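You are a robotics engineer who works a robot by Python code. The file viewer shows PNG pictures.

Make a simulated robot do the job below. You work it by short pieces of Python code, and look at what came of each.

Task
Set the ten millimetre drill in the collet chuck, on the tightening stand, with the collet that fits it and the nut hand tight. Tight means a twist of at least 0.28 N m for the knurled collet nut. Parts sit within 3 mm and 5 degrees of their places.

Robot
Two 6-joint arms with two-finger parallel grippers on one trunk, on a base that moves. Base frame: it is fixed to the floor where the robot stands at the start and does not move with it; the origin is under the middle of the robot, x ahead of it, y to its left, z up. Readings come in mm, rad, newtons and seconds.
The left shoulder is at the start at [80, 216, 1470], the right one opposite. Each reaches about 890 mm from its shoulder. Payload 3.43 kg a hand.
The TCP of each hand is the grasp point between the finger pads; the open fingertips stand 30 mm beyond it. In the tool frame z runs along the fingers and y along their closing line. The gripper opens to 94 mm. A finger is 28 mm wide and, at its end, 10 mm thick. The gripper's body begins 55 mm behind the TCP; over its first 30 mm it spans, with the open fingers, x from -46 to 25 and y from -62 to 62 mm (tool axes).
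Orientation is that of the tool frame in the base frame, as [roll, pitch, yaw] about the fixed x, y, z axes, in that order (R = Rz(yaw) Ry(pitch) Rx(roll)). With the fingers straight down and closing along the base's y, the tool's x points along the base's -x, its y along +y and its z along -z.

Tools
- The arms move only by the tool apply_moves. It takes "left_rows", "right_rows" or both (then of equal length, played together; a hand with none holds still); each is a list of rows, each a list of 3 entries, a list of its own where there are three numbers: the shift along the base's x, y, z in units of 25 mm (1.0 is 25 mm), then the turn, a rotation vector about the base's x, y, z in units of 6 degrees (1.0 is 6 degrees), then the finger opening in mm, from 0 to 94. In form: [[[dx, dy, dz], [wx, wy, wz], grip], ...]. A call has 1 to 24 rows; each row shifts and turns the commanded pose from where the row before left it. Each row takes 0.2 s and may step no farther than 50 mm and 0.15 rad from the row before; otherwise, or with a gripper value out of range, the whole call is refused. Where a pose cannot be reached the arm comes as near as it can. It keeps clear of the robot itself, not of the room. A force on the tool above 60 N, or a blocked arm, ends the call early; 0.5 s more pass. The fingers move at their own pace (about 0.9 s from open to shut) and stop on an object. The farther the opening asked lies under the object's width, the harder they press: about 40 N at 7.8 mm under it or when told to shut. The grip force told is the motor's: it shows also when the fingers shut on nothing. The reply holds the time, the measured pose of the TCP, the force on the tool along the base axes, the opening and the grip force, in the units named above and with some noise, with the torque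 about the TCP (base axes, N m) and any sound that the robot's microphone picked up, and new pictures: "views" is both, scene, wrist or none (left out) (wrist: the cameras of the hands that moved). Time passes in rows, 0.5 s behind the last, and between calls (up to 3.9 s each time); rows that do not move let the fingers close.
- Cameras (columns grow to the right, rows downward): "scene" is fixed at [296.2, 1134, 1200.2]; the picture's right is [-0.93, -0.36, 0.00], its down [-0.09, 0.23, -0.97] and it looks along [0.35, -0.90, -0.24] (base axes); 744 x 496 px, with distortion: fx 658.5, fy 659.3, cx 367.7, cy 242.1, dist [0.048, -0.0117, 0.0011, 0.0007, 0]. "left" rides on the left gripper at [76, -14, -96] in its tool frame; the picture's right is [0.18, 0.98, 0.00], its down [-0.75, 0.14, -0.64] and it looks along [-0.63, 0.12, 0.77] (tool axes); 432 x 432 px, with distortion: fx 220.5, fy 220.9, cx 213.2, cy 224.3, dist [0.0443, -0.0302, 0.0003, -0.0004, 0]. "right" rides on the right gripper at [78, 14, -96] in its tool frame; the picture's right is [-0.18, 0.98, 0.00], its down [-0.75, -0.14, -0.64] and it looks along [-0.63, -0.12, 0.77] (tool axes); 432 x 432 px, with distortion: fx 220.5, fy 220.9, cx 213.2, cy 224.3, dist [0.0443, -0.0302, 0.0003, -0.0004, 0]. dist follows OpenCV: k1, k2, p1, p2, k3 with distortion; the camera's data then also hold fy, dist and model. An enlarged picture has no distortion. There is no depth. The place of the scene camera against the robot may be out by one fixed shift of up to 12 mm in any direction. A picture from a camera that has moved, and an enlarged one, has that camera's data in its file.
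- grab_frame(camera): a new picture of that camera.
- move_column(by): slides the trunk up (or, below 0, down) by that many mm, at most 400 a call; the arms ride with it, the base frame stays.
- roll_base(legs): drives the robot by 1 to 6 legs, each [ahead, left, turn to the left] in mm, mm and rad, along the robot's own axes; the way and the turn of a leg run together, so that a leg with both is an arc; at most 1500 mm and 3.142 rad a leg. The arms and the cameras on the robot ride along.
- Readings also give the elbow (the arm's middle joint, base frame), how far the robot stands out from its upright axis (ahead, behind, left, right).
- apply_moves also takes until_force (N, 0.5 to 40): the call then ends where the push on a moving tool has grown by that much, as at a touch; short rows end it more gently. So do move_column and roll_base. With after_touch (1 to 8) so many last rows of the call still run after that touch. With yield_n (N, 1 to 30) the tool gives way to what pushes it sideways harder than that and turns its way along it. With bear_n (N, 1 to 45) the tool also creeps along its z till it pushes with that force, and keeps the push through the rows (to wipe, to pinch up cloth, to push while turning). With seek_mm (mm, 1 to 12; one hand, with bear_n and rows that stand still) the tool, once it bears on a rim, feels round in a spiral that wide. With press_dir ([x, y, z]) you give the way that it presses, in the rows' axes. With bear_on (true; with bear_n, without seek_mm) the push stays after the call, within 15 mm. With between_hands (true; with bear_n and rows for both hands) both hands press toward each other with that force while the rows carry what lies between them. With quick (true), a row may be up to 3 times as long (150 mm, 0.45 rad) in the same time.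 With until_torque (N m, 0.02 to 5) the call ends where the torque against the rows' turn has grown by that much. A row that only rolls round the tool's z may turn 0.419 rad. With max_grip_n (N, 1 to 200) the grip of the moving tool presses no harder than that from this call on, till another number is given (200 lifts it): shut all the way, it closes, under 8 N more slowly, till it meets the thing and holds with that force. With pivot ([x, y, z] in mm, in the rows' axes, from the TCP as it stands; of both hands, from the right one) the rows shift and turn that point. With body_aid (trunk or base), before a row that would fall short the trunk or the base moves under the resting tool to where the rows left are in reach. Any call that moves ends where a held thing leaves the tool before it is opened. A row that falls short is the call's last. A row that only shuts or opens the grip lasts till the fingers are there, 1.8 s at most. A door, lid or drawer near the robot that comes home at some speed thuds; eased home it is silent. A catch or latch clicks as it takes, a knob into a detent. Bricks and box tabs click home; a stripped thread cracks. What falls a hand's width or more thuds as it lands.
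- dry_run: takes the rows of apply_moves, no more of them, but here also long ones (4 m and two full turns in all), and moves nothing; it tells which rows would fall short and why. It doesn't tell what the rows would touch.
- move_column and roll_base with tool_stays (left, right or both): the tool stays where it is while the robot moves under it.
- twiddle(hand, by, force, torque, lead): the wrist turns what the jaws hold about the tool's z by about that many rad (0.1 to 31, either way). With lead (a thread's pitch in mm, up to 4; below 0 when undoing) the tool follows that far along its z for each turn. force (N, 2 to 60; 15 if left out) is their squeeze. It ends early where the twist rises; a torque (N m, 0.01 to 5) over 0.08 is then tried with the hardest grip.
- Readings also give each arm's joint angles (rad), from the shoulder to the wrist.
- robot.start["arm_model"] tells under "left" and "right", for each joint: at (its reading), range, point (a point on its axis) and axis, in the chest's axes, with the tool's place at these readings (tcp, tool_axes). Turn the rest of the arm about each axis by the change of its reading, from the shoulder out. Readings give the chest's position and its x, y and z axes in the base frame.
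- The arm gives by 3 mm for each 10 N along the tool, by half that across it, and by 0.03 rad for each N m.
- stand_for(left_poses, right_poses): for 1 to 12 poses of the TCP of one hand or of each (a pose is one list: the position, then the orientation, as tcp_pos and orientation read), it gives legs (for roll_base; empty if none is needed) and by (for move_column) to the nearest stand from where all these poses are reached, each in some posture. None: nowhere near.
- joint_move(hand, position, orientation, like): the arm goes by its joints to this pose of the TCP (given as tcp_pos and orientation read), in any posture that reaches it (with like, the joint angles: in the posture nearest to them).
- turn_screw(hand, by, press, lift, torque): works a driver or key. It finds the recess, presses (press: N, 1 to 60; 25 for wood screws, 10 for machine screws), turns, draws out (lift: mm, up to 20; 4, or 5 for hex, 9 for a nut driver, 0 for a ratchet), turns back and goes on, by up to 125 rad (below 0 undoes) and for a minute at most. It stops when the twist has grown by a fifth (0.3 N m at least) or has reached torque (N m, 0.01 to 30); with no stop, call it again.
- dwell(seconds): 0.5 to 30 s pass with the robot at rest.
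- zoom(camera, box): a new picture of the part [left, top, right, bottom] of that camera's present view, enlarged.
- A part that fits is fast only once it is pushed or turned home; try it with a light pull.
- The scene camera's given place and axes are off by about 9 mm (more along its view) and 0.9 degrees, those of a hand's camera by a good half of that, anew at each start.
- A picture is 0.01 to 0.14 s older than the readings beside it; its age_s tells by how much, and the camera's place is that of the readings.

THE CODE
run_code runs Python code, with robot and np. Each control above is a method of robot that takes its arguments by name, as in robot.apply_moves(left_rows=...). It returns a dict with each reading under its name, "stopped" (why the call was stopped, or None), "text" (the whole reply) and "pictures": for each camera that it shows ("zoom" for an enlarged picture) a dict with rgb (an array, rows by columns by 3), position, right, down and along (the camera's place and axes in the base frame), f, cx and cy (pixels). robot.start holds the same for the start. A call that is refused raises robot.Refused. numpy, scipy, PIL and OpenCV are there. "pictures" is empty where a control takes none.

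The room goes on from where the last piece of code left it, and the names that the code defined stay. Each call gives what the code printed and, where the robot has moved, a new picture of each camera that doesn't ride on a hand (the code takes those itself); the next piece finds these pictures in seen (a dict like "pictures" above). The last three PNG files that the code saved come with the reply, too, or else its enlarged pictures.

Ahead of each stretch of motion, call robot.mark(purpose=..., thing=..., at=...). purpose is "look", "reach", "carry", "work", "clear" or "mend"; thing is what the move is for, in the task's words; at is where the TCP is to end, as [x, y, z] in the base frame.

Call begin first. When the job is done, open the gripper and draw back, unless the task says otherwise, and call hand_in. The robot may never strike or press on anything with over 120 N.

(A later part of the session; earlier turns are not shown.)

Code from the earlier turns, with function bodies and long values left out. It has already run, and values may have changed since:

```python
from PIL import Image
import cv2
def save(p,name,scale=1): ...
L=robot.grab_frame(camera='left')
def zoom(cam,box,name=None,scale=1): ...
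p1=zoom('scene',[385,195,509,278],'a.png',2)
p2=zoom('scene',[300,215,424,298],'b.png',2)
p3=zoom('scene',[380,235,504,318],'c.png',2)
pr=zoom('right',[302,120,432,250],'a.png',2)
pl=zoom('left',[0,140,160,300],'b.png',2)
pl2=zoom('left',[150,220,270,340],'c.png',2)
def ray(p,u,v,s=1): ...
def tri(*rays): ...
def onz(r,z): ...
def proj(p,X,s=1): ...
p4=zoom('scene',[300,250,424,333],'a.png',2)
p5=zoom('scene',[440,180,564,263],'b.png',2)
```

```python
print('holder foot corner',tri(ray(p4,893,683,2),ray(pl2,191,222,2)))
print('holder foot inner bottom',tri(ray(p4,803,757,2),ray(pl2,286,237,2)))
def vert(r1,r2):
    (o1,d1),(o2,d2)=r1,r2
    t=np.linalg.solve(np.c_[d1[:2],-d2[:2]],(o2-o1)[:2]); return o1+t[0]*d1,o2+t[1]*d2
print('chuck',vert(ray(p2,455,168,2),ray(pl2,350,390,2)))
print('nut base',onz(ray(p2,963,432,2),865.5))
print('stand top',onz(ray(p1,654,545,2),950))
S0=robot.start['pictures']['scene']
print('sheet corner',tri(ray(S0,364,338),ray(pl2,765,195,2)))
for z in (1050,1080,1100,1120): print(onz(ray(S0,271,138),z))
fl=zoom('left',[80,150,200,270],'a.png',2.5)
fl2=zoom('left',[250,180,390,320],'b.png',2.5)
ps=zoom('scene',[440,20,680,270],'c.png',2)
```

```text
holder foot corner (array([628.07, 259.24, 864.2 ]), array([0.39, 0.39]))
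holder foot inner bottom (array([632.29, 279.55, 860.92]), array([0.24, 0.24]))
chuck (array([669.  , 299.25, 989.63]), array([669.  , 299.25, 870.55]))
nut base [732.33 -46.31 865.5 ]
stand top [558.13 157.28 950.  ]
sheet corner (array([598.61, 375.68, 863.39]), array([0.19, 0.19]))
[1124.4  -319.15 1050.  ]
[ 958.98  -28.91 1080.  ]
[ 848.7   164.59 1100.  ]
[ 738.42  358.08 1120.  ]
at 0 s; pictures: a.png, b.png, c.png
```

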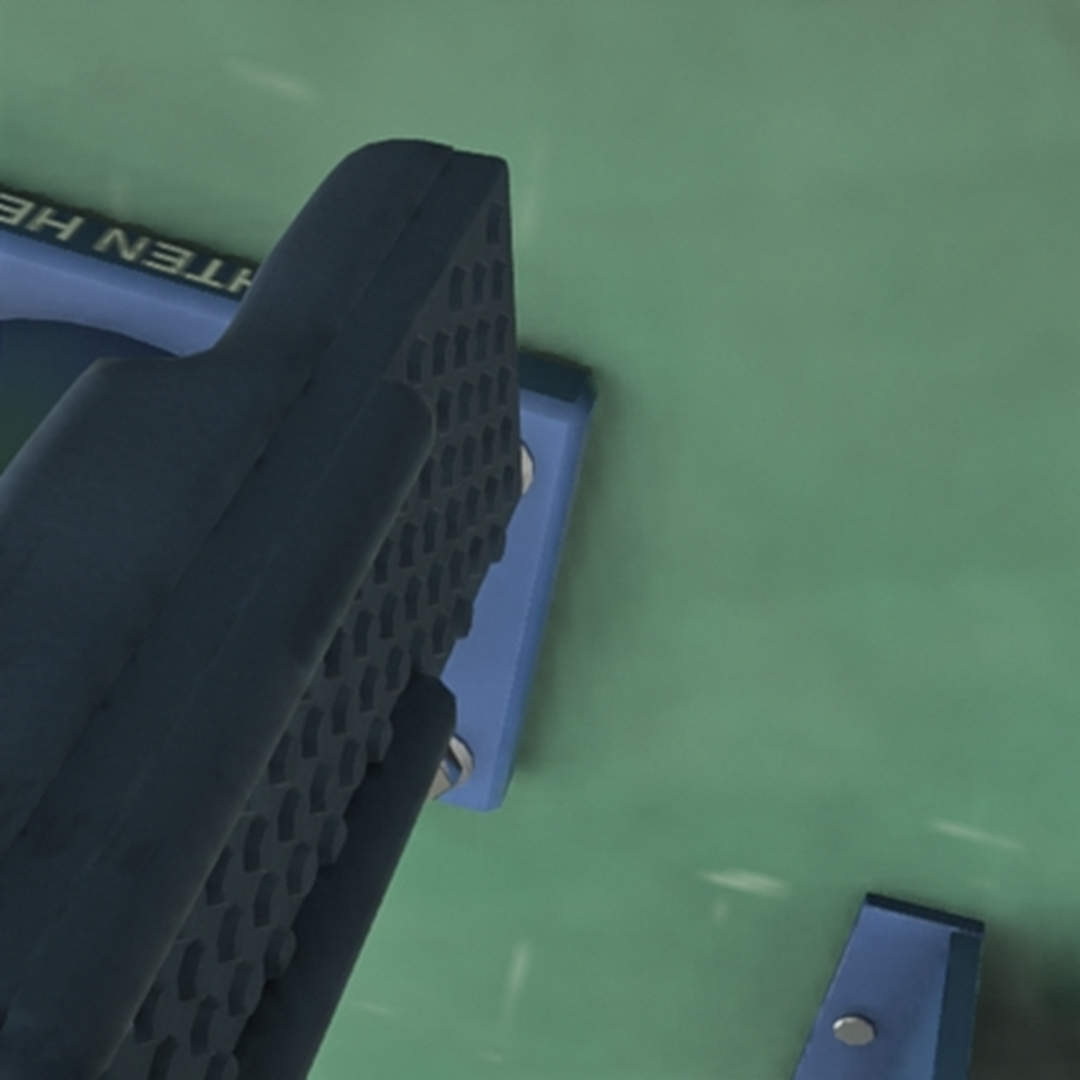

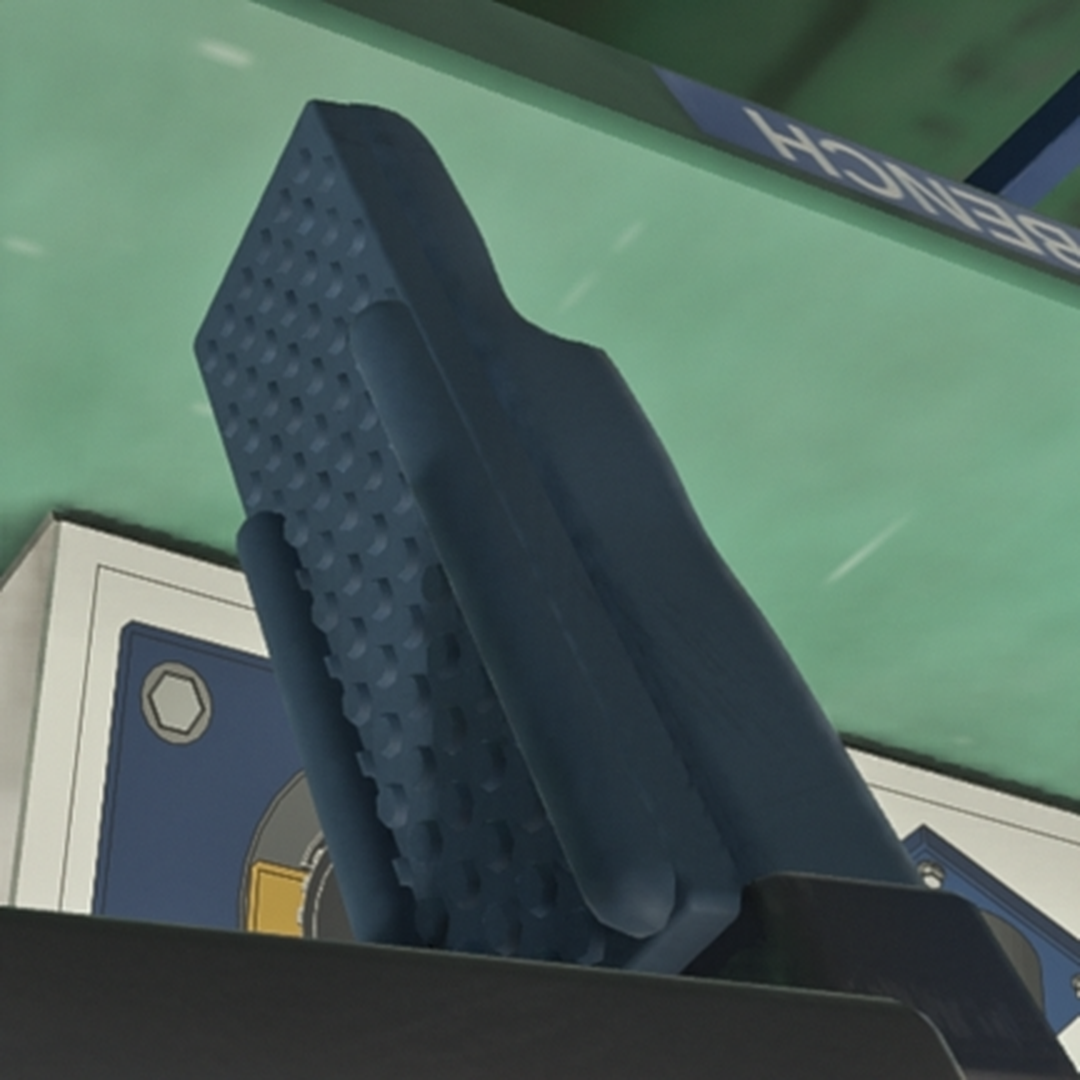

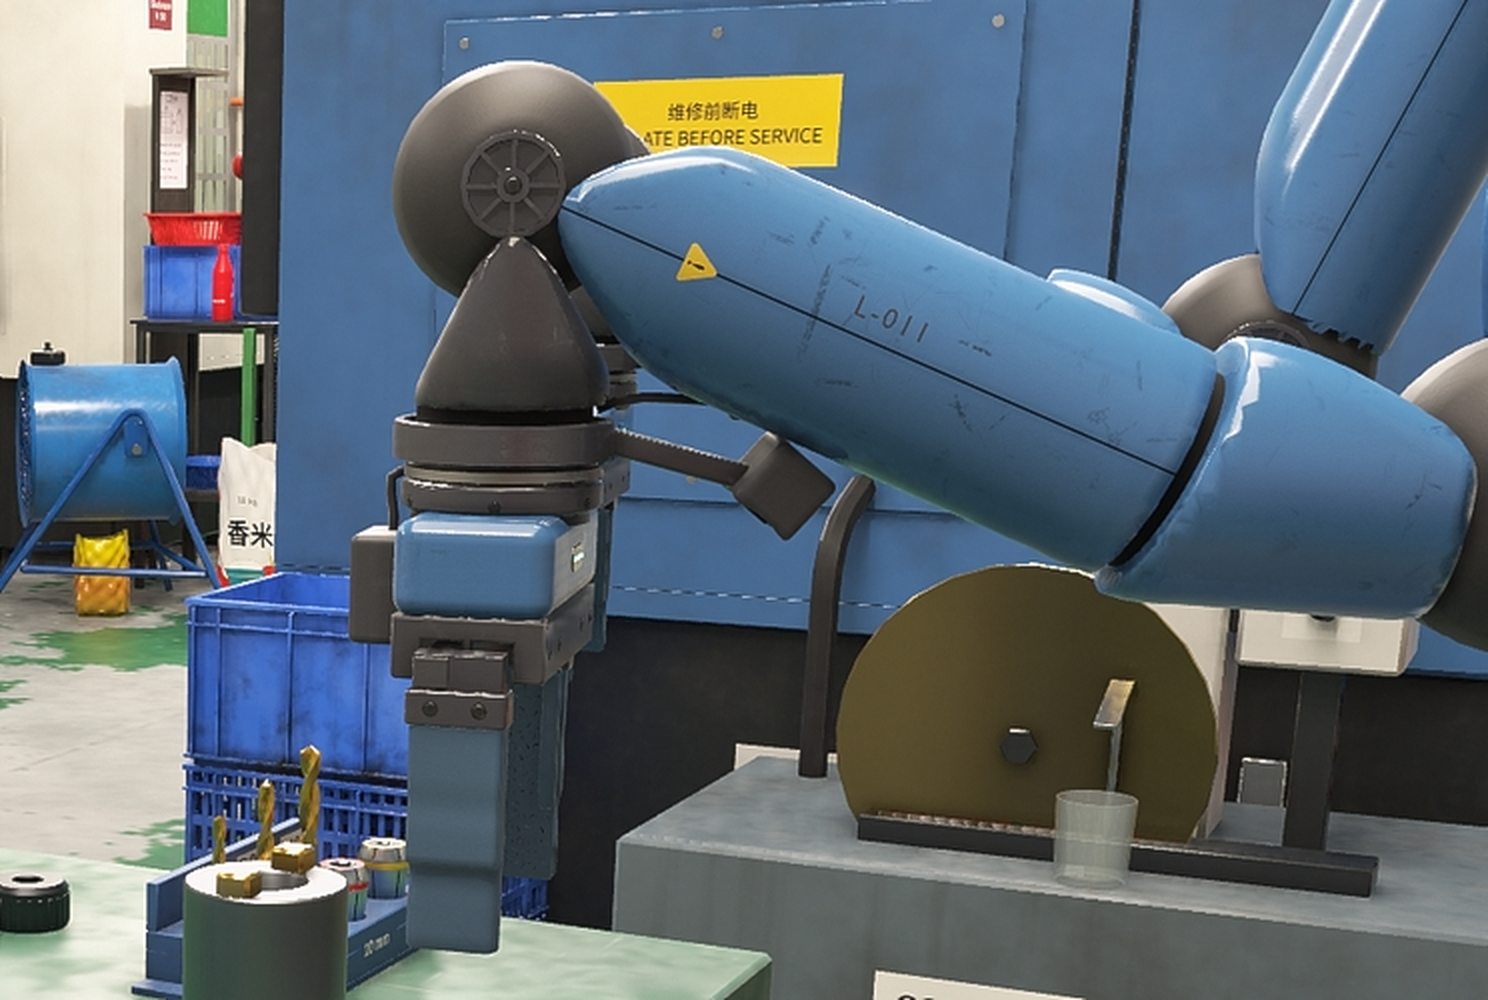

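```python
from scipy.spatial.transform import Rotation as Rot
from scipy.optimize import least_squares
st=robot.start
def pose(r,h): return np.array(r[h+'_tcp_pos'],float), Rot.from_euler('xyz',r[h+'_orientation']).as_matrix()
for h,p in (('left',pl),('right',pr)):
    t,Rm=pose(st,h)
    print(h,Rm.T@(p['position']-t),[np.round(Rm.T@p[k],4).tolist() for k in('right','down','along')])
t,Rm=pose(st,'left')
for y,p in((-47,fl),(47,fl2)):
    for x in (14,-14): print(x,y,proj(p,t+Rm@[x,y,30],2.5))
for P in ([14,57,30],[-14,57,30],[14,-47,30],[14,47,30],[14,-57,30]): print(P,proj(p5,t+Rm@P,2))
fr=zoom('right',[50,165,190,305],'a.png',2.5)
fr2=zoom('right',[260,135,380,255],'b.png',2.5)
t,Rm=pose(st,'right')
for y,p in((-47,fr),(47,fr2)):
    for x in (14,-14): print(x,y,proj(p,t+Rm@[x,y,30],2.5))
a=onz(ray(S0,364,340),863);b=onz(ray(S0,104,496),863);print(a,b,np.degrees(np.arctan2(*(b-a)[1::-1])))
d=(b-a)/np.linalg.norm(b-a); o,dd=ray(S0,271,138); print('sheet top',o+dd*((a-o)@d)/(dd@d))
a=onz(ray(S0,565,260),863);b=onz(ray(S0,275,496),863);print('bench edge',a,b,np.degrees(np.arctan2(*(b-a)[1::-1])))
```

```text
left [ 75.4  -13.91 -95.72] [[0.1836, 0.983, -0.0006], [-0.7543, 0.1404, -0.6413], [-0.6303, 0.1183, 0.7673]]
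right [ 76.91  16.11 -94.69] [[-0.1832, 0.9831, 0.0012], [-0.7552, -0.14, -0.6404], [-0.6294, -0.1182, 0.768]]
14 -47 [[527.6   76.01]]
-14 -47 [[537.78 429.43]]
14 47 [[305.39  33.06]]
-14 47 [[185.75 293.8 ]]
[14, 57, 30] [[ 648.33 1036.06]]
[-14, 57, 30] [[ 381.4 1009.1]]
[14, -47, 30] [[821.27 800.95]]
[14, 47, 30] [[ 666.65 1011.15]]
[14, -57, 30] [[836.05 780.85]]
14 -47 [[649.67 177.08]]
-14 -47 [[770.79 433.78]]
14 47 [[222.22 246.21]]
-14 47 [[215.58 595.29]]
[596.69 380.83 863.  ] [674.99 763.93 863.  ] 78.44863506263717
sheet top [ 742.43  351.04 1119.27]
bench edge [ 388.33 -119.36  863.  ] [543.06 714.31 863.  ] 79.4857298774893
at 0 s; pictures: a.png, b.png
```

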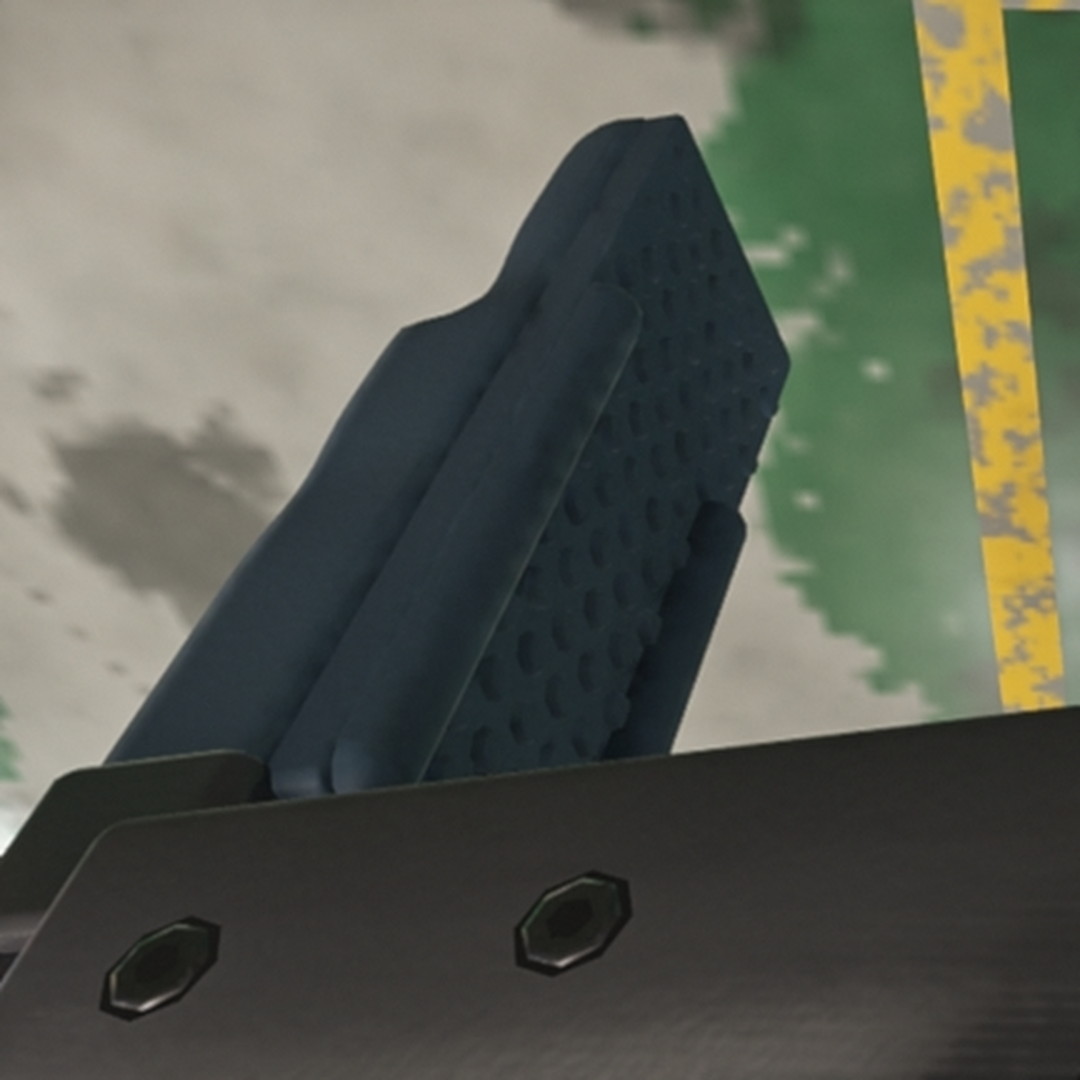

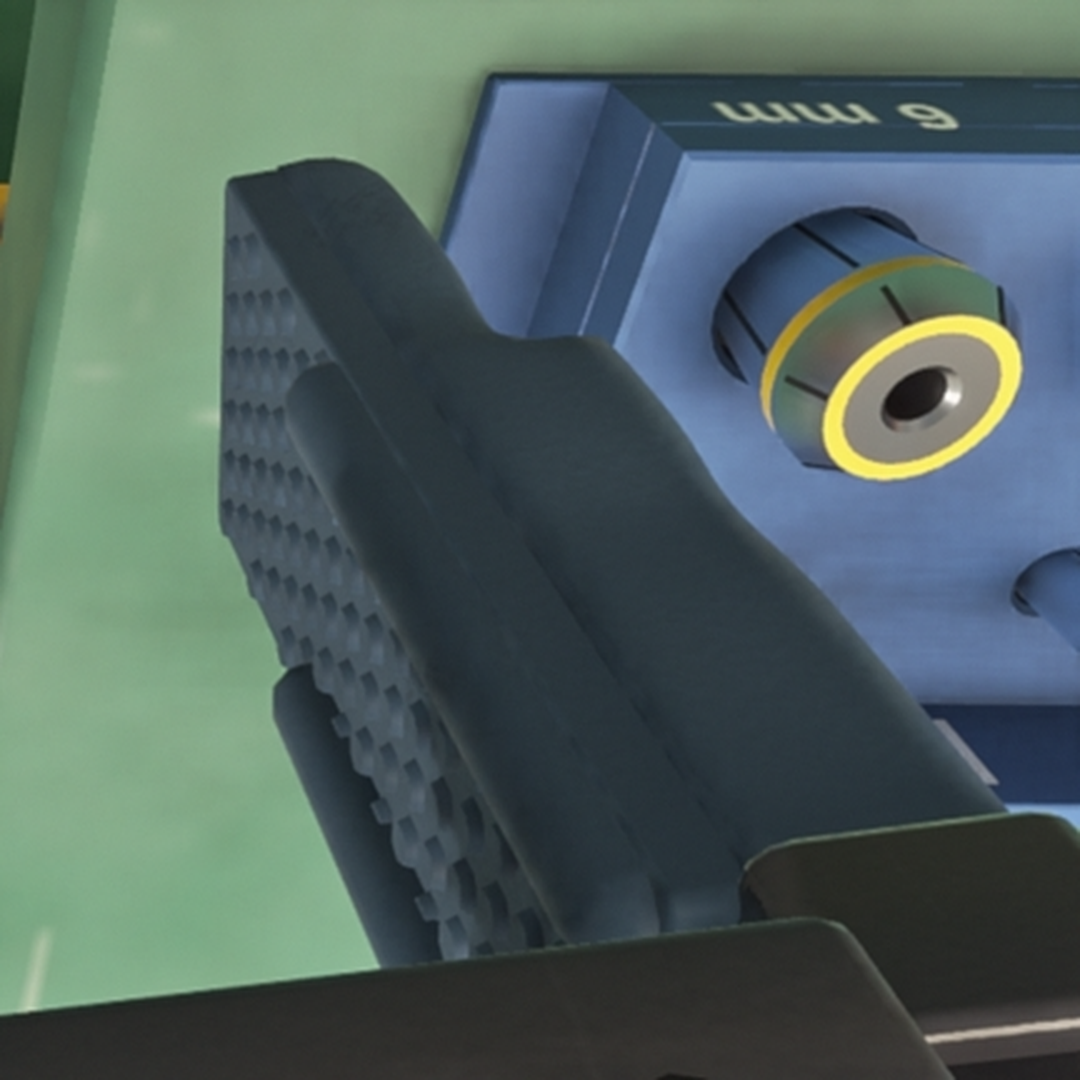

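```python
def ortho(M):
    U,_,Vt=np.linalg.svd(M);return U@Vt
MNT={'left':(np.array([76,-14,-96.]),ortho(np.array([[0.1842,0.9829,0],[-0.7549,0.1412,-0.6405],[-0.6295,0.1182,0.768]]).T)),
     'right':(np.array([77.6,14.4,-95.8]),ortho(np.array([[-0.1840,0.9829,0],[-0.7550,-0.1410,-0.6404],[-0.6294,-0.1181,0.768]]).T))}
def Rc(p): return ortho(np.array([p['right'],p['down'],p['along']]).T)
def toolpose(p,h):
    m,M=MNT[h];Rt=Rc(p)@M.T;return p['position']-Rt@m,Rt
PR={}  # name -> (prior mean, sigma)
V={}
def par(**kw):
    for k,(m,s) in kw.items():
        PR[k]=(np.array(m,float),np.ones_like(np.array(m,float))*s); V[k]=np.array(m,float)
par(scene_t=([0,0,0],[7,7,9]),scene_r=([0,0,0],0.01),left_t=([0,0,0],3),left_r=([0,0,0],0.006),right_t=([0,0,0],3),right_r=([0,0,0],0.006))
def cor(p,c,v=None):
    v=v or V
    R0=Rc(p);R1=R0@Rot.from_rotvec(v[c+'_r']).as_matrix()
    q=dict(p);q['position']=p['position']+R0@v[c+'_t'];q['right'],q['down'],q['along']=R1.T;return q
OBS={}
def view(name,p,c,s,items): OBS[name]=(p,c,s,items)
def loc(c,yaw,x,y,z): return np.array([c[0]+x*np.cos(yaw)-y*np.sin(yaw),c[1]+x*np.sin(yaw)+y*np.cos(yaw),z])
def res_item(q,s,it,v):
    kind,f,uv,sig=it
    if kind=='pt':   # residual in mm across the ray
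        X=f(v);e=(proj(q,X,s)[0]-uv)/s/q['f']*((X-q['position'])@q['along']);return e/sig
    uv=np.atleast_2d(np.array(uv,float));uu=(uv+0.5)/s-0.5
    D=q['along']+np.outer((uu[:,0]-q['cx'])/q['f'],q['right'])+np.outer((uu[:,1]-q['cy'])/q['f'],q['down']);o=q['position']
    if kind=='cyl':  # silhouette of an upright cylinder
        c,r=f(v);w=c[:2]-o[:2]
        return (np.abs(w[0]*D[:,1]-w[1]*D[:,0])/np.hypot(D[:,0],D[:,1])-r)/sig
    if kind=='cir':  # level circle
        c,r=f(v);P=o+D*((c[2]-o[2])/D[:,2])[:,None];w=P-c;n=np.linalg.norm(w,axis=1);w=w/n[:,None]
        T=np.c_[-w[:,1],w[:,0],0*n];N=np.cross(D,T);N/=np.linalg.norm(N,axis=1)[:,None]
        return (n-r)*np.abs((N*w).sum(1))/sig
    if kind=='line':
        a,d=f(v);N=np.cross(D,d);N/=np.linalg.norm(N,axis=1)[:,None];return N@(a-o)/sig
EXTRA={}
def solve(show=True,only=None):
    keys=list(PR);sz=[PR[k][0].size for k in keys]
    def un(x):
        v={};i=0
        for k,n in zip(keys,sz): v[k]=(PR[k][0]+PR[k][1]*x[i:i+n].reshape(PR[k][0].shape));i+=n
        return v
    def F(x):
        v=un(x);r=[x]
        for p,c,s,items in OBS.values():
            q=cor(p,c,v)
            for it in items: r.append(np.atleast_1d(res_item(q,s,it,v)))
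        for f in EXTRA.values(): r.append(np.atleast_1d(f(v)))
        return np.concatenate(r)
    x0=np.concatenate([np.ravel((V[k]-PR[k][0])/PR[k][1]) for k in keys])
    o=least_squares(F,x0,loss='soft_l1',f_scale=2.5);V.update(un(o.x))
    sd=np.sqrt(np.diag(np.linalg.pinv(o.jac.T@o.jac)));i=0
    for k,n in zip(keys,sz):
        if only is None or k in only: print(k,np.round(V[k],4 if abs(V[k]).max()<0.9 else 2).tolist(),'+-',np.round(sd[i:i+n]*np.ravel(PR[k][1]),3).tolist())
        i+=n
    if show:
        for n,(p,c,s,items) in OBS.items():
            print(n,[round(float(np.abs(res_item(cor(p,c),s,it,V)).max()*it[3]),2) for it in items])
TL0=toolpose(pl,'left');TR0=toolpose(pr,'right');print(TL0[0],TR0[0])
def T(tp,x,y,z): return tp[0]+tp[1]@np.array([x,y,z],float)
par(fw=(14,0.3),fg=(47,0.4),fz=(30,0.3),z0=(858,20),S=([560,157],20),Sy=(-0.185,0.05),Sz=(945,20),SR=(31,5),ba=(35,10),bb=(45,10),bh=(15,5),
    C=([669,299],20),Cz=(985,20),CR=(16,2),Hy=(-0.185,0.05),ha=(32,8),hb=(46,8),hb2=(26,8),hf=(3,1),studz=(865,20),
    red=([572,-43],20),yel=([563,-88],20),Kz=(903,20),key1=([553,132,955],20),rf=([646,52],20),sh=([598,375,860],20))
view('fl',fl,'left',2.5,[('pt',lambda v:T(TL0,v['fw'],-v['fg'],v['fz']),(508,156),.25),('pt',lambda v:T(TL0,-v['fw'],-v['fg'],v['fz']),(522,492),.4)])
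view('fl2',fl2,'left',2.5,[('pt',lambda v:T(TL0,v['fw'],v['fg'],v['fz']),(310,98),.25),('pt',lambda v:T(TL0,-v['fw'],v['fg'],v['fz']),(192,348),.25)])
view('fr',fr,'right',2.5,[('pt',lambda v:T(TR0,v['fw'],-v['fg'],v['fz']),(682,113),.25),('pt',lambda v:T(TR0,-v['fw'],-v['fg'],v['fz']),(792,362),.25)])
view('fr2',fr2,'right',2.5,[('pt',lambda v:T(TR0,v['fw'],v['fg'],v['fz']),(225,177),.25),('pt',lambda v:T(TR0,-v['fw'],v['fg'],v['fz']),(218,525),.3),
     ('pt',lambda v:np.r_[v['yel'],v['Kz']],(921,397),.3)])
view('p5',p5,'scene',2,[('pt',lambda v:T(TL0,0,57,v['fz']),(548,935),.7),('line',lambda v:(T(TL0,0,-v['fg'],v['fz']),TL0[1][:,0]),[(720,713),(830,722)],.5),
     ('line',lambda v:(T(TL0,v['fw'],-v['fg'],0),TL0[1][:,2]),[(849,690)],.6),('line',lambda v:(T(TL0,v['fw'],v['fg'],0),TL0[1][:,2]),[(695,880)],.6)])
bolt=lambda i,j:(lambda v:loc(v['S'],v['Sy'],i*v['ba'],j*v['bb'],v['z0']+v['bh']))
view('p3',p3,'scene',2,[('pt',bolt(1,1),(341,628),.3),('pt',bolt(-1,1),(748,703),.3),('pt',bolt(-1,-1),(1051,512),.3),
     ('cyl',lambda v:(v['S'],v['SR']),[(467,85),(463,600),(960,85),(947,610)],.3)])
view('p1',p1,'scene',2,[('pt',lambda v:np.r_[v['S'],v['Sz']],(654,544),.4),('pt',lambda v:np.r_[v['red'],v['Kz']],(883,494),.3),('pt',lambda v:np.r_[v['yel'],v['Kz']],(1007,434),.3),('pt',lambda v:v['key1'],(735,441),.4)])
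view('pr',pr,'right',2,[('pt',lambda v:np.r_[v['red'],v['Kz']],(716,396),.3),('pt',lambda v:np.r_[v['yel'],v['Kz']],(399,393),.3)])
view('pl',pl,'left',2,[('pt',bolt(-1,-1),(252,203),.5),('pt',lambda v:v['key1'],(155,603),.6),('cyl',lambda v:(v['S'],v['SR']),[(360,275),(170,482)],.5),('pt',lambda v:np.r_[v['rf'],v['z0']+v['hf']],(160,555),2)])
OBS['p3'][3].append(('pt',lambda v:np.r_[v['rf'],v['z0']+v['hf']],(311,381),.5))
view('p4',p4,'scene',2,[('pt',lambda v:loc(v['C'],v['Hy'],-v['ha'],-v['hb'],v['z0']+v['hf']),(893,683),.4),('pt',lambda v:loc(v['C'],v['Hy'],-v['ha'],-v['hb2'],v['z0']),(803,757),.4),('pt',lambda v:loc(v['C'],v['Hy'],-v['ha'],-v['hb2'],v['z0']+v['hf']),(803,730),.4)])
view('pl2',pl2,'left',2,[('pt',lambda v:loc(v['C'],v['Hy'],-v['ha'],-v['hb'],v['z0']+v['hf']),(191,222),.5),('pt',lambda v:loc(v['C'],v['Hy'],-v['ha'],-v['hb2'],v['z0']),(286,237),.5),
   ('pt',lambda v:loc(v['C'],v['Hy'],-v['ha'],v['hb2'],v['z0']),(504,294),.5),('pt',lambda v:loc(v['C'],v['Hy'],-v['ha'],v['hb'],v['z0']+v['hf']),(592,325),.5),
   ('pt',lambda v:loc(v['C'],v['Hy'],v['ha'],-v['hb'],v['z0']+v['hf']),(124,391),.5),('pt',lambda v:np.r_[v['C'],v['studz']],(350,390),1.0),('pt',lambda v:v['sh'],(765,197),1)])
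view('p2',p2,'scene',2,[('pt',lambda v:np.r_[v['C'],v['Cz']],(454,166),.3),('cyl',lambda v:(v['C'],v['CR']),[(325,310),(328,420),(589,310),(590,420)],.3)])
view('S0',S0,'scene',1,[('pt',lambda v:v['sh'],(364,338),1.5)])
solve()
```

```text
[453.2  282.71 999.9 ] [ 512.78 -221.12  998.29]
scene_t [-0.39, 4.05, 3.06] +- [2.437, 2.592, 7.102]
scene_r [-0.0043, -0.0031, 0.0069] +- [0.003, 0.002, 0.002]
left_t [0.99, -6.19, 2.24] +- [0.751, 0.52, 1.038]
left_r [-0.0094, -0.0043, -0.0007] +- [0.003, 0.005, 0.002]
right_t [0.92, 5.59, -3.09] +- [0.884, 0.875, 1.109]
right_r [-0.0014, -0.0015, -0.0083] +- [0.005, 0.005, 0.003]
fw 13.72 +- [0.135]
fg 47.2 +- [0.328]
fz 29.99 +- [0.298]
z0 852.15 +- [1.415]
S [564.21, 149.05] +- [1.038, 1.475]
Sy -0.188 +- [0.006]
Sz 938.12 +- [0.901]
SR 32.32 +- [0.288]
ba 29.52 +- [0.31]
bb 47.08 +- [0.518]
bh 16.14 +- [0.638]
C [672.65, 299.01] +- [1.934, 0.999]
Cz 981.51 +- [0.817]
CR 15.68 +- [0.198]
Hy -0.1833 +- [0.007]
ha 31.42 +- [0.432]
hb 47.17 +- [0.441]
hb2 25.94 +- [0.389]
hf 3.07 +- [0.383]
studz 864.11 +- [1.864]
red [577.93, -35.05] +- [0.898, 1.329]
yel [569.2, -81.56] +- [0.881, 1.002]
Kz 900.92 +- [1.067]
key1 [559.66, 125.38, 947.0] +- [1.104, 1.579, 0.909]
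rf [655.09, 41.55] +- [1.869, 2.871]
sh [602.25, 377.17, 855.53] +- [1.868, 1.388, 1.782]
fl [0.15, 0.12]
fl2 [0.03, 0.13]
fr [0.09, 0.21]
fr2 [0.17, 0.33, 0.02]
p5 [0.69, 0.29, 0.07, 0.01]
p3 [0.02, 0.01, 0.04, 0.17, 0.15]
p1 [0.0, 0.09, 0.12, 0.11]
pr [0.05, 0.04]
pl [0.05, 0.29, 0.35, 1.09]
p4 [0.17, 0.14, 0.3]
pl2 [0.29, 0.13, 0.24, 0.18, 0.15, 0.02, 0.1]
p2 [0.04, 0.04]
S0 [0.19]
at 0 s; pictures: none, as the robot has not moved
```

```python
k1=zoom('scene',[416,228,464,260],'a.png',2)
k2=zoom('scene',[312,238,366,274]); 
im=np.clip((k2['rgb']/255.)**0.5*255,0,255).astype(np.uint8); Image.fromarray(im).resize((1488,1000),Image.LANCZOS).save('b.png')
print(k1['f'],k2['f'],k1['rgb'].shape)
```

```text
10222.1 9070.9 (500, 744, 3)
at 0 s; pictures: a.png, b.png
```

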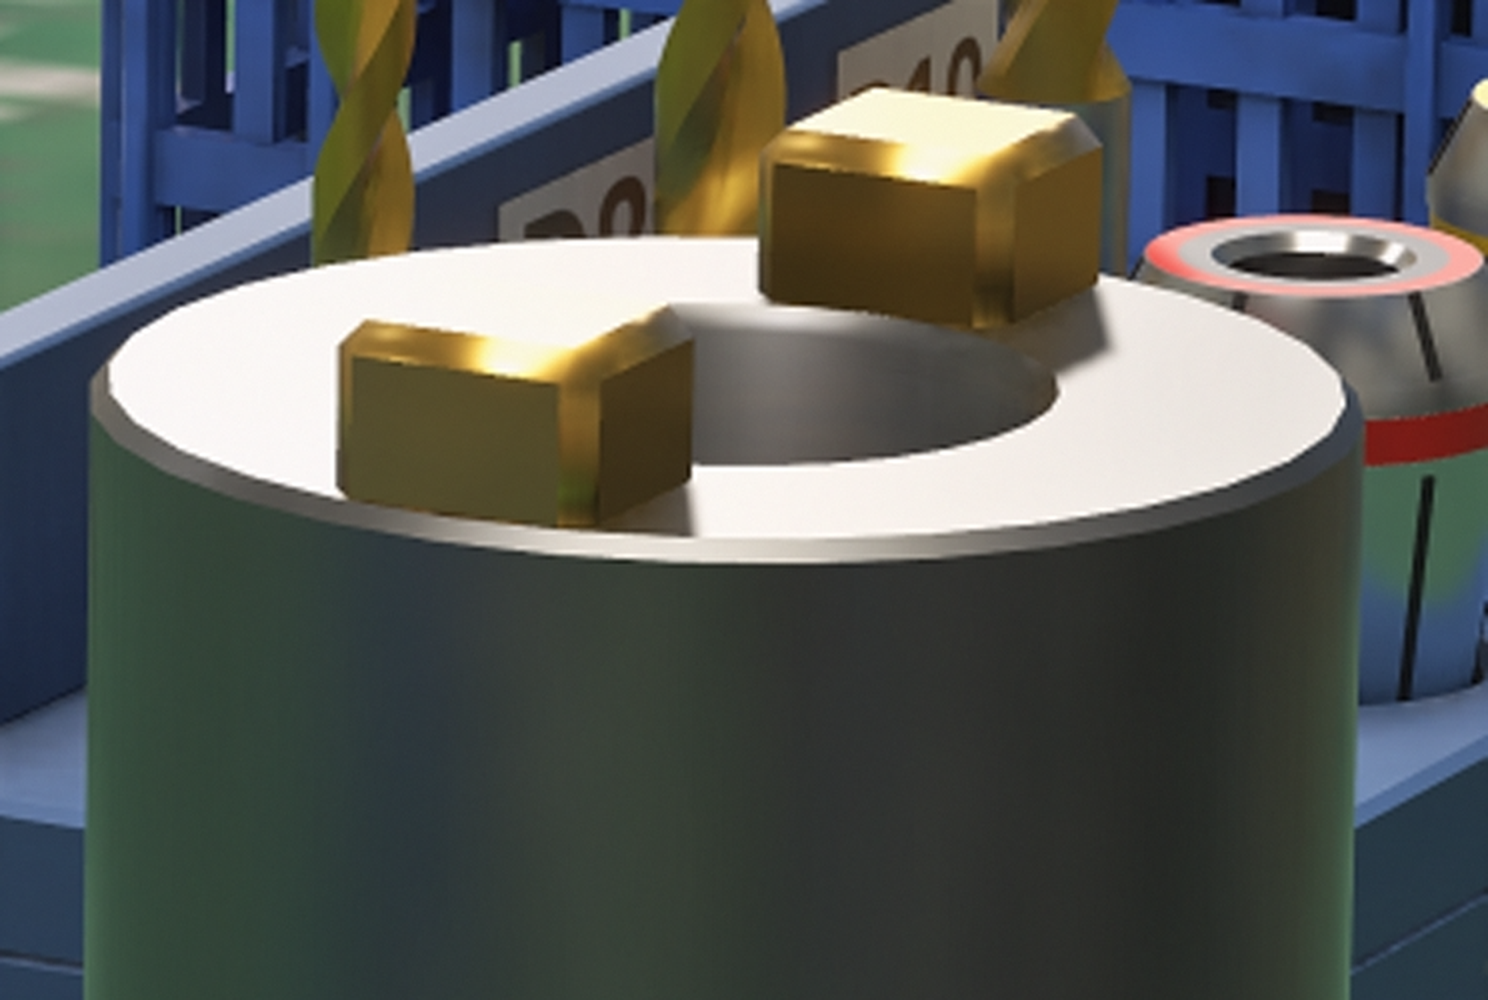

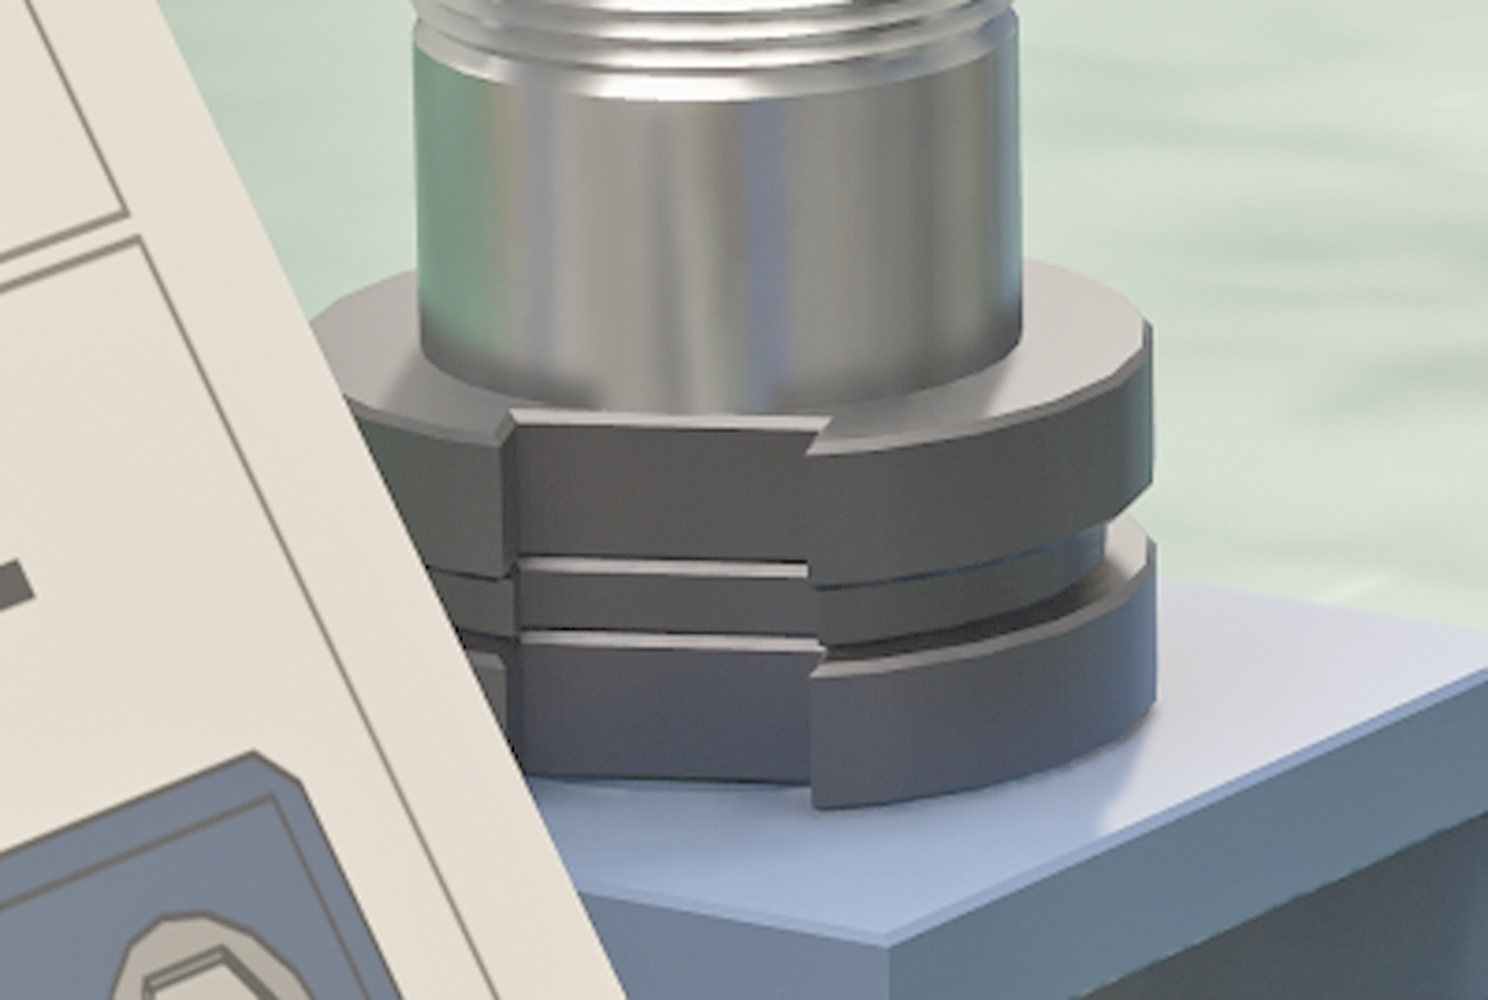

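```python
UP=np.array([0,0,1.])
par(Cy=(0.26,0.2),FR=(23,1),sw=(8,0.5),Fb=(931,5),Ft=(950,5),kw=(7,1),ko=(30,2),ki=(18,2),kc=(1,0.5),SRi=(17,2))
sl=lambda v:np.sqrt(v['FR']**2-v['sw']**2)
view('k2',k2,'scene',2,[('cyl',lambda v:(v['C'],v['CR']),[(413,50),(420,335),(1019,50),(1023,320)],.15),('cyl',lambda v:(v['C'],v['FR']),[(1153,400),(1156,620)],.15),
  ('line',lambda v:(loc(v['C'],v['Cy'],v['sw'],sl(v),940),UP),[(501,450),(503,570),(505,690)],.15),('line',lambda v:(loc(v['C'],v['Cy'],-v['sw'],sl(v),940),UP),[(806,460),(808,580),(812,800)],.15),
  ('cir',lambda v:(np.r_[v['C'],v['Fb']],v['FR']),[(815,809),(950,793),(1080,755),(1150,710)],.2),('cir',lambda v:(np.r_[v['C'],v['Ft']],v['CR']),[(450,378),(520,402),(900,398),(990,368)],.2)])
view('k1',k1,'scene',2,[('cyl',lambda v:(v['S'],v['SR']),[(90,420),(85,980),(1362,440),(1350,980)],.15),
  ('pt',lambda v:loc(v['S'],v['Sy'],-v['kw']+v['kc'],v['ko'],v['Sz']),(556,526),.15),('pt',lambda v:loc(v['S'],v['Sy'],-v['kw'],v['ko']-v['kc'],v['Sz']),(598,523),.15),
  ('pt',lambda v:loc(v['S'],v['Sy'],v['kw']-v['kc'],v['ko'],v['Sz']),(351,500),.15),('pt',lambda v:loc(v['S'],v['Sy'],-v['kw'],v['ki']+v['kc'],v['Sz']),(691,481),.15),
  ('pt',lambda v:loc(v['S'],v['Sy'],-v['kw']+v['kc'],-v['ki'],v['Sz']),(974,329),.15),('pt',lambda v:loc(v['S'],v['Sy'],v['kw']-v['kc'],-v['ki'],v['Sz']),(772,303),.15),
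  ('pt',lambda v:loc(v['S'],v['Sy'],-v['kw'],-v['ko']+v['kc'],v['Sz']),(1099,285),.15),('cir',lambda v:(np.r_[v['S'],v['Sz']],v['SRi']),[(1058,388),(760,465),(950,440)],.2)])
solve(only=['Cy','FR','sw','Fb','Ft','kw','ko','ki','kc','SRi','S','Sy','C','Cz','Sz','CR','z0','studz'])
print(np.degrees(V['Cy']),np.degrees(V['Sy']))
def Rdown(yaw): return Rot.from_euler('z',yaw).as_matrix()@np.diag([-1,1,-1.])
def P6(x,y,z,yaw): return [x,y,z]+list(Rot.from_matrix(Rdown(yaw)).as_euler('xyz'))
C,S=V['C'],V['S']
print(robot.stand_for(left_poses=[P6(*C,984,V['Cy']),P6(*C,1065,V['Cy']),P6(*S,1075,V['Sy']),P6(*S,990,V['Sy'])])['text'])
d=robot.dry_run(left_rows=[[list((np.r_[C,1030]-[452.5,282.6,1000])/25),[0,0,2.5],55],[[0,0,-46/25],[0,0,0],55],[[0,0,85/25],[0,0,0],55],[list(np.r_[S-C,0]/25),[0,0,-4.3],55]]);print(d['text'])
```

```text
z0 852.61 +- [1.299]
S [563.95, 149.05] +- [0.985, 1.449]
Sy -0.19 +- [0.004]
Sz 938.29 +- [0.74]
C [672.35, 298.85] +- [1.842, 0.994]
Cz 981.72 +- [0.709]
CR 15.67 +- [0.141]
studz 864.57 +- [1.769]
Cy 0.2479 +- [0.006]
FR 22.38 +- [0.213]
sw 7.89 +- [0.088]
Fb 930.91 +- [0.786]
Ft 950.1 +- [0.715]
kw 7.25 +- [0.125]
ko 30.4 +- [0.335]
ki 17.04 +- [0.253]
kc 1.51 +- [0.127]
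SRi 16.73 +- [0.237]
fl [0.13, 0.12]
fl2 [0.03, 0.12]
fr [0.09, 0.22]
fr2 [0.16, 0.35, 0.02]
p5 [0.61, 0.29, 0.05, 0.01]
p3 [0.07, 0.07, 0.11, 0.15, 0.25]
p1 [0.15, 0.07, 0.09, 0.11]
pr [0.03, 0.04]
pl [0.03, 0.29, 0.33, 1.19]
p4 [0.18, 0.14, 0.27]
pl2 [0.31, 0.15, 0.23, 0.18, 0.13, 0.02, 0.09]
p2 [0.05, 0.1]
S0 [0.17]
k2 [0.02, 0.01, 0.04, 0.01, 0.05, 0.07]
k1 [0.08, 0.05, 0.07, 0.11, 0.06, 0.05, 0.1, 0.04, 0.4]
14.203504746930463 -10.883592689045175
legs: None
by: None
left hand would fall short: row 4 (row 4: joint 5 at its end (1 is at the shoulder); short by 36.0 mm and 0.087 rad; no clear posture reaches the last pose from here; it does with the base 0.0 mm ahead and 100.0 to the left; it does with the tool turned by [0.14, -0.209, 0.0] rad about the base axes; with body_aid the robot looks for a place from which the rows are in reach)
at 0 s; pictures: scene
```

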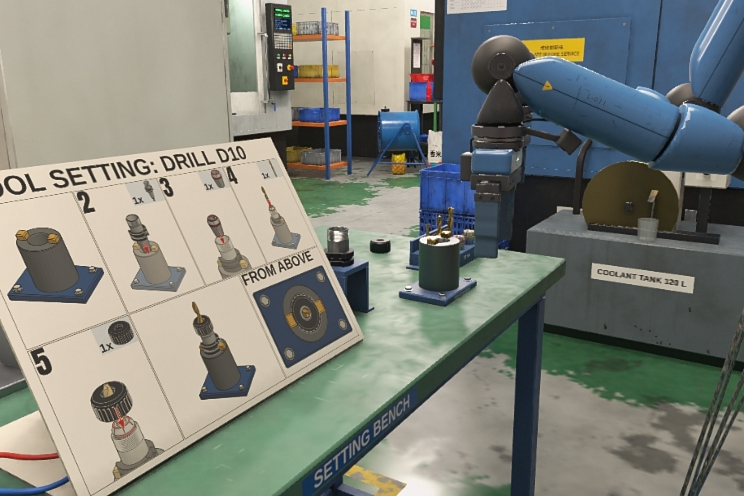

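```python
cur={'left':pose(st,'left'),'right':pose(st,'right')}
def dry(h,pts):
    t,Rm=cur[h];rows=[]
    for p in pts:
        R1=Rdown(p[3]);rows.append([list((np.array(p[:3])-t)/25),list(Rot.from_matrix(R1@Rm.T).as_rotvec()/np.radians(6)),60]);t=np.array(p[:3],float);Rm=R1
    return robot.dry_run(**{h+'_rows':rows})['text']
for z in (1020,1030,1040,1050,1060,1070): print(z,dry('left',[(*S,z,V['Sy'])]))
for z in (984,960,945,930,900): print(z,dry('left',[(*C,z,V['Cy'])]))
for z in (1100,1130,1150): print(z,dry('left',[(*C,z,V['Cy'])]))
print(robot.stand_for(left_poses=[P6(*S,1065,V['Sy']),P6(*S,990,V['Sy'])])['text'])
print(robot.stand_for(left_poses=[P6(*C,984,V['Cy']),P6(*S,1062,V['Sy'])])['text'])
print(robot.stand_for(left_poses=[P6(*C,984,V['Cy'])])['text'])
```

```text
1020 every row is in reach
1030 every row is in reach
1040 every row is in reach
1050 every row is in reach
1060 left hand would fall short: row 1 (row 1: joint 5 at its end (1 is at the shoulder); short by 115.0 mm and 0.105 rad; no clear posture reaches the last pose from here; it does with the base 0.0 mm ahead and 100.0 to the left; it does with the tool turned by [0.262, -0.052, 0.0] rad about the base axes; with body_aid the robot looks for a place from which the rows are in reach)
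1070 left hand would fall short: row 1 (row 1: joint 5 at its end (1 is at the shoulder); short by 139.0 mm and 0.14 rad; no clear posture reaches the last pose from here; it does with the base 0.0 mm ahead and 100.0 to the left; it does with the tool turned by [0.14, -0.209, 0.0] rad about the base axes; with body_aid the robot looks for a place from which the rows are in reach)
984 every row is in reach
960 every row is in reach
945 every row is in reach
930 left hand would fall short: row 1 (row 1: the arm is stretched; short by 5.0 mm and 0.0 rad; the last pose is in reach with the trunk moved by -150.0 mm; with body_aid the robot looks for a place from which the rows are in reach)
900 left hand would fall short: row 1 (row 1: the arm is stretched; short by 20.0 mm and 0.017 rad; the last pose is in reach with the trunk moved by -150.0 mm; with body_aid the robot looks for a place from which the rows are in reach)
1100 every row is in reach
1130 left hand would fall short: row 1 (row 1: joint 5 at its end (1 is at the shoulder); short by 212.0 mm and 0.192 rad; another posture of the arm reaches the last pose; with body_aid the robot looks for a place from which the rows are in reach)
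1150 left hand would fall short: row 1 (row 1: joint 5 at its end (1 is at the shoulder); short by 232.0 mm and 0.227 rad; another posture of the arm reaches the last pose; with body_aid the robot looks for a place from which the rows are in reach)
legs: [[0.0, 75.0, 0.0]]
by: 0.0
legs: [[150.0, 375.0, 0.0], [0.0, 0.0, -0.262]]
by: 0.0
legs: [[75.0, 75.0, 0.0], [0.0, 0.0, -0.262]]
by: 0.0
at 0 s; pictures: scene
```

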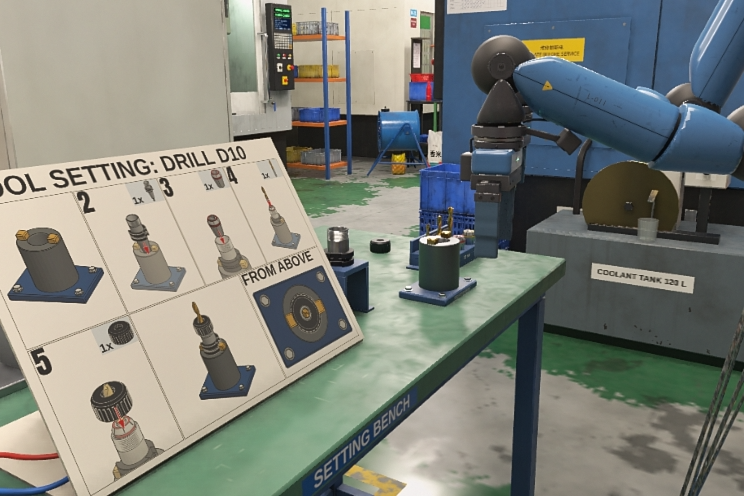

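```python
from scipy.interpolate import PchipInterpolator
LOG=[]
def upd(r):
    global last
    last=r;LOG.append(r)
    for h in('left','right'):
        if h+'_tcp_pos' in r: cur[h]=pose(r,h)
    return r
def brief(r,h):
    t,Rm=pose(r,h);z=Rm[:,2]
    print('t',r['time'],'pos',t,'yaw %.1f'%np.degrees(np.arctan2(-Rm[1,0],-Rm[0,0])),'lean',np.round(z[:2],4).tolist(),'F',r[h+'_wrist_force'],'M',r[h+'_moment'],'w',r[h+'_grip_width'],'gf',r[h+'_finger_force'],'stop',r['stopped'])
def path(t0,wps,n,rad=25):
    P=[np.array(t0,float)]+[np.array(w,float) for w in wps];pts=[P[0]]
    for i in range(1,len(P)-1):
        a=P[i-1]-P[i];b=P[i+1]-P[i];rr=rad[i-1] if np.ndim(rad) else rad
        ra=min(rr,np.linalg.norm(a)*(0.5 if i>1 else 0.95));rb=min(rr,np.linalg.norm(b)*(0.5 if i<len(P)-2 else 0.95))
        A=P[i]+a/np.linalg.norm(a)*ra;B=P[i]+b/np.linalg.norm(b)*rb
        for u in np.linspace(0,1,15): pts.append((1-u)**2*A+2*u*(1-u)*P[i]+u*u*B)
    pts.append(P[-1]);pts=np.array(pts);s=np.r_[0,np.cumsum(np.linalg.norm(np.diff(pts,axis=0),axis=1)+1e-9)]
    u=np.arange(1,n+1)/n;f=0.5-0.5*np.cos(np.pi*u)
    return np.array([np.interp(f*s[-1],s,pts[:,k]) for k in range(3)]).T,f
def mkrows(h,wps,R1,grip,n,rad=25,g0=None,rot=(0,1),gr=(0,1),t0=None):
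    tt,R0=cur[h];t0=tt if t0 is None else t0
    pts,f=path(t0,wps,n,rad)
    w=np.zeros(3) if R1 is None else (R1 if np.ndim(R1)==1 else Rot.from_matrix(R1@R0.T).as_rotvec())
    fr_=np.clip((np.r_[0,f]-rot[0])/(rot[1]-rot[0]),0,1);fg=np.clip((f-gr[0])/(gr[1]-gr[0]),0,1)
    d=np.diff(np.vstack([t0,pts]),axis=0);g0=grip if g0 is None else g0
    return [[(d[i]/25).tolist(),(w*(fr_[i+1]-fr_[i])/np.radians(6)).tolist(),float(g0+(grip-g0)*fg[i])] for i in range(n)]
def run(h,rows,**kw):
    r=upd(robot.apply_moves(**{h+'_rows':rows},**kw));brief(r,h);return r
q=cor(L['pictures']['left'],'left')
for uv in ((5,360),(406,385),(50,279),(372,310)):
    o,d=ray(q,*uv);o=TL0[1].T@(o-TL0[0]);d=TL0[1].T@d;print(o+d*(22-o[0])/d[0])
tgt=np.r_[C,1024]
rows=mkrows('left',[tgt],Rdown(V['Cy']),52,10,g0=94,gr=(0,0.5))
print(robot.dry_run(left_rows=rows)['text'])
robot.mark(purpose='reach',thing='collet chuck',at=[float(C[0]),float(C[1]),984.])
r=run('left',rows,views='wrist');print(r['text'])
A0=r['pictures']['left'];save(A0,'a.png',2.3)
A1=zoom('left',[150,170,290,310],'b.png',2.5)
A2=zoom('scene',[270,170,410,280],'c.png',2)
print(toolpose(A0,'left')[0],toolpose(A1,'left')[0])
```

```text
[ 22.   -46.36 -73.8 ]
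[ 22.    46.86 -73.62]
[ 22.   -47.86 -54.05]
[ 22.    49.18 -52.92]
every row is in reach
t 2.5 pos [ 673.8  299.1 1022.8] yaw 14.3 lean [-0.0026, 0.002] F [0.4, 0.2, 0.2] M [-0.02, 0.02, 0.02] w 51.7 gf 0.0 stop None
time: 2.5
left_tcp_pos: [673.8, 299.1, 1022.8]
left_orientation: [3.139, -0.002, -2.892]
left_wrist_force: [0.4, 0.2, 0.2]
left_moment: [-0.02, 0.02, 0.02]
left_grip_width: 51.7
left_finger_force: 0.0
left_joint angles: [0.14, 0.771, 0.0, 0.894, -0.002, -1.667, 0.11]
left_elbow: [356.4, 254.8, 1233.7]
right_tcp_pos: [512.4, -222.8, 999.0]
right_orientation: [3.141, 0.0, 3.141]
right_wrist_force: [1.0, -0.4, 0.7]
right_moment: [0.01, 0.03, 0.02]
right_grip_width: 93.9
right_finger_force: 0.0
right_joint angles: [0.016, 0.241, 0.0, 1.693, 0.0, -1.934, -0.016]
right_elbow: [200.3, -219.5, 1124.3]
left joints allow a turn about the tool's z of: [2.967, -2.793]
trunk travel left (down, up): [-801.0, 39.0]
robot x, y, heading: [0.4, -0.9, 0.001]
stands out: [722.0, 332.0, 351.0, 304.0]
chest position: [-0.2, 0.1, 1471.7]
chest axes: [[1.0, 0.0, -0.0003], [0.0, 1.0, 0.0], [0.0003, 0.0, 1.0]]
[ 673.53  297.9  1023.65] [ 673.53  297.9  1023.65]
at 2 s; pictures: scene, a.png, b.png, c.png
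```

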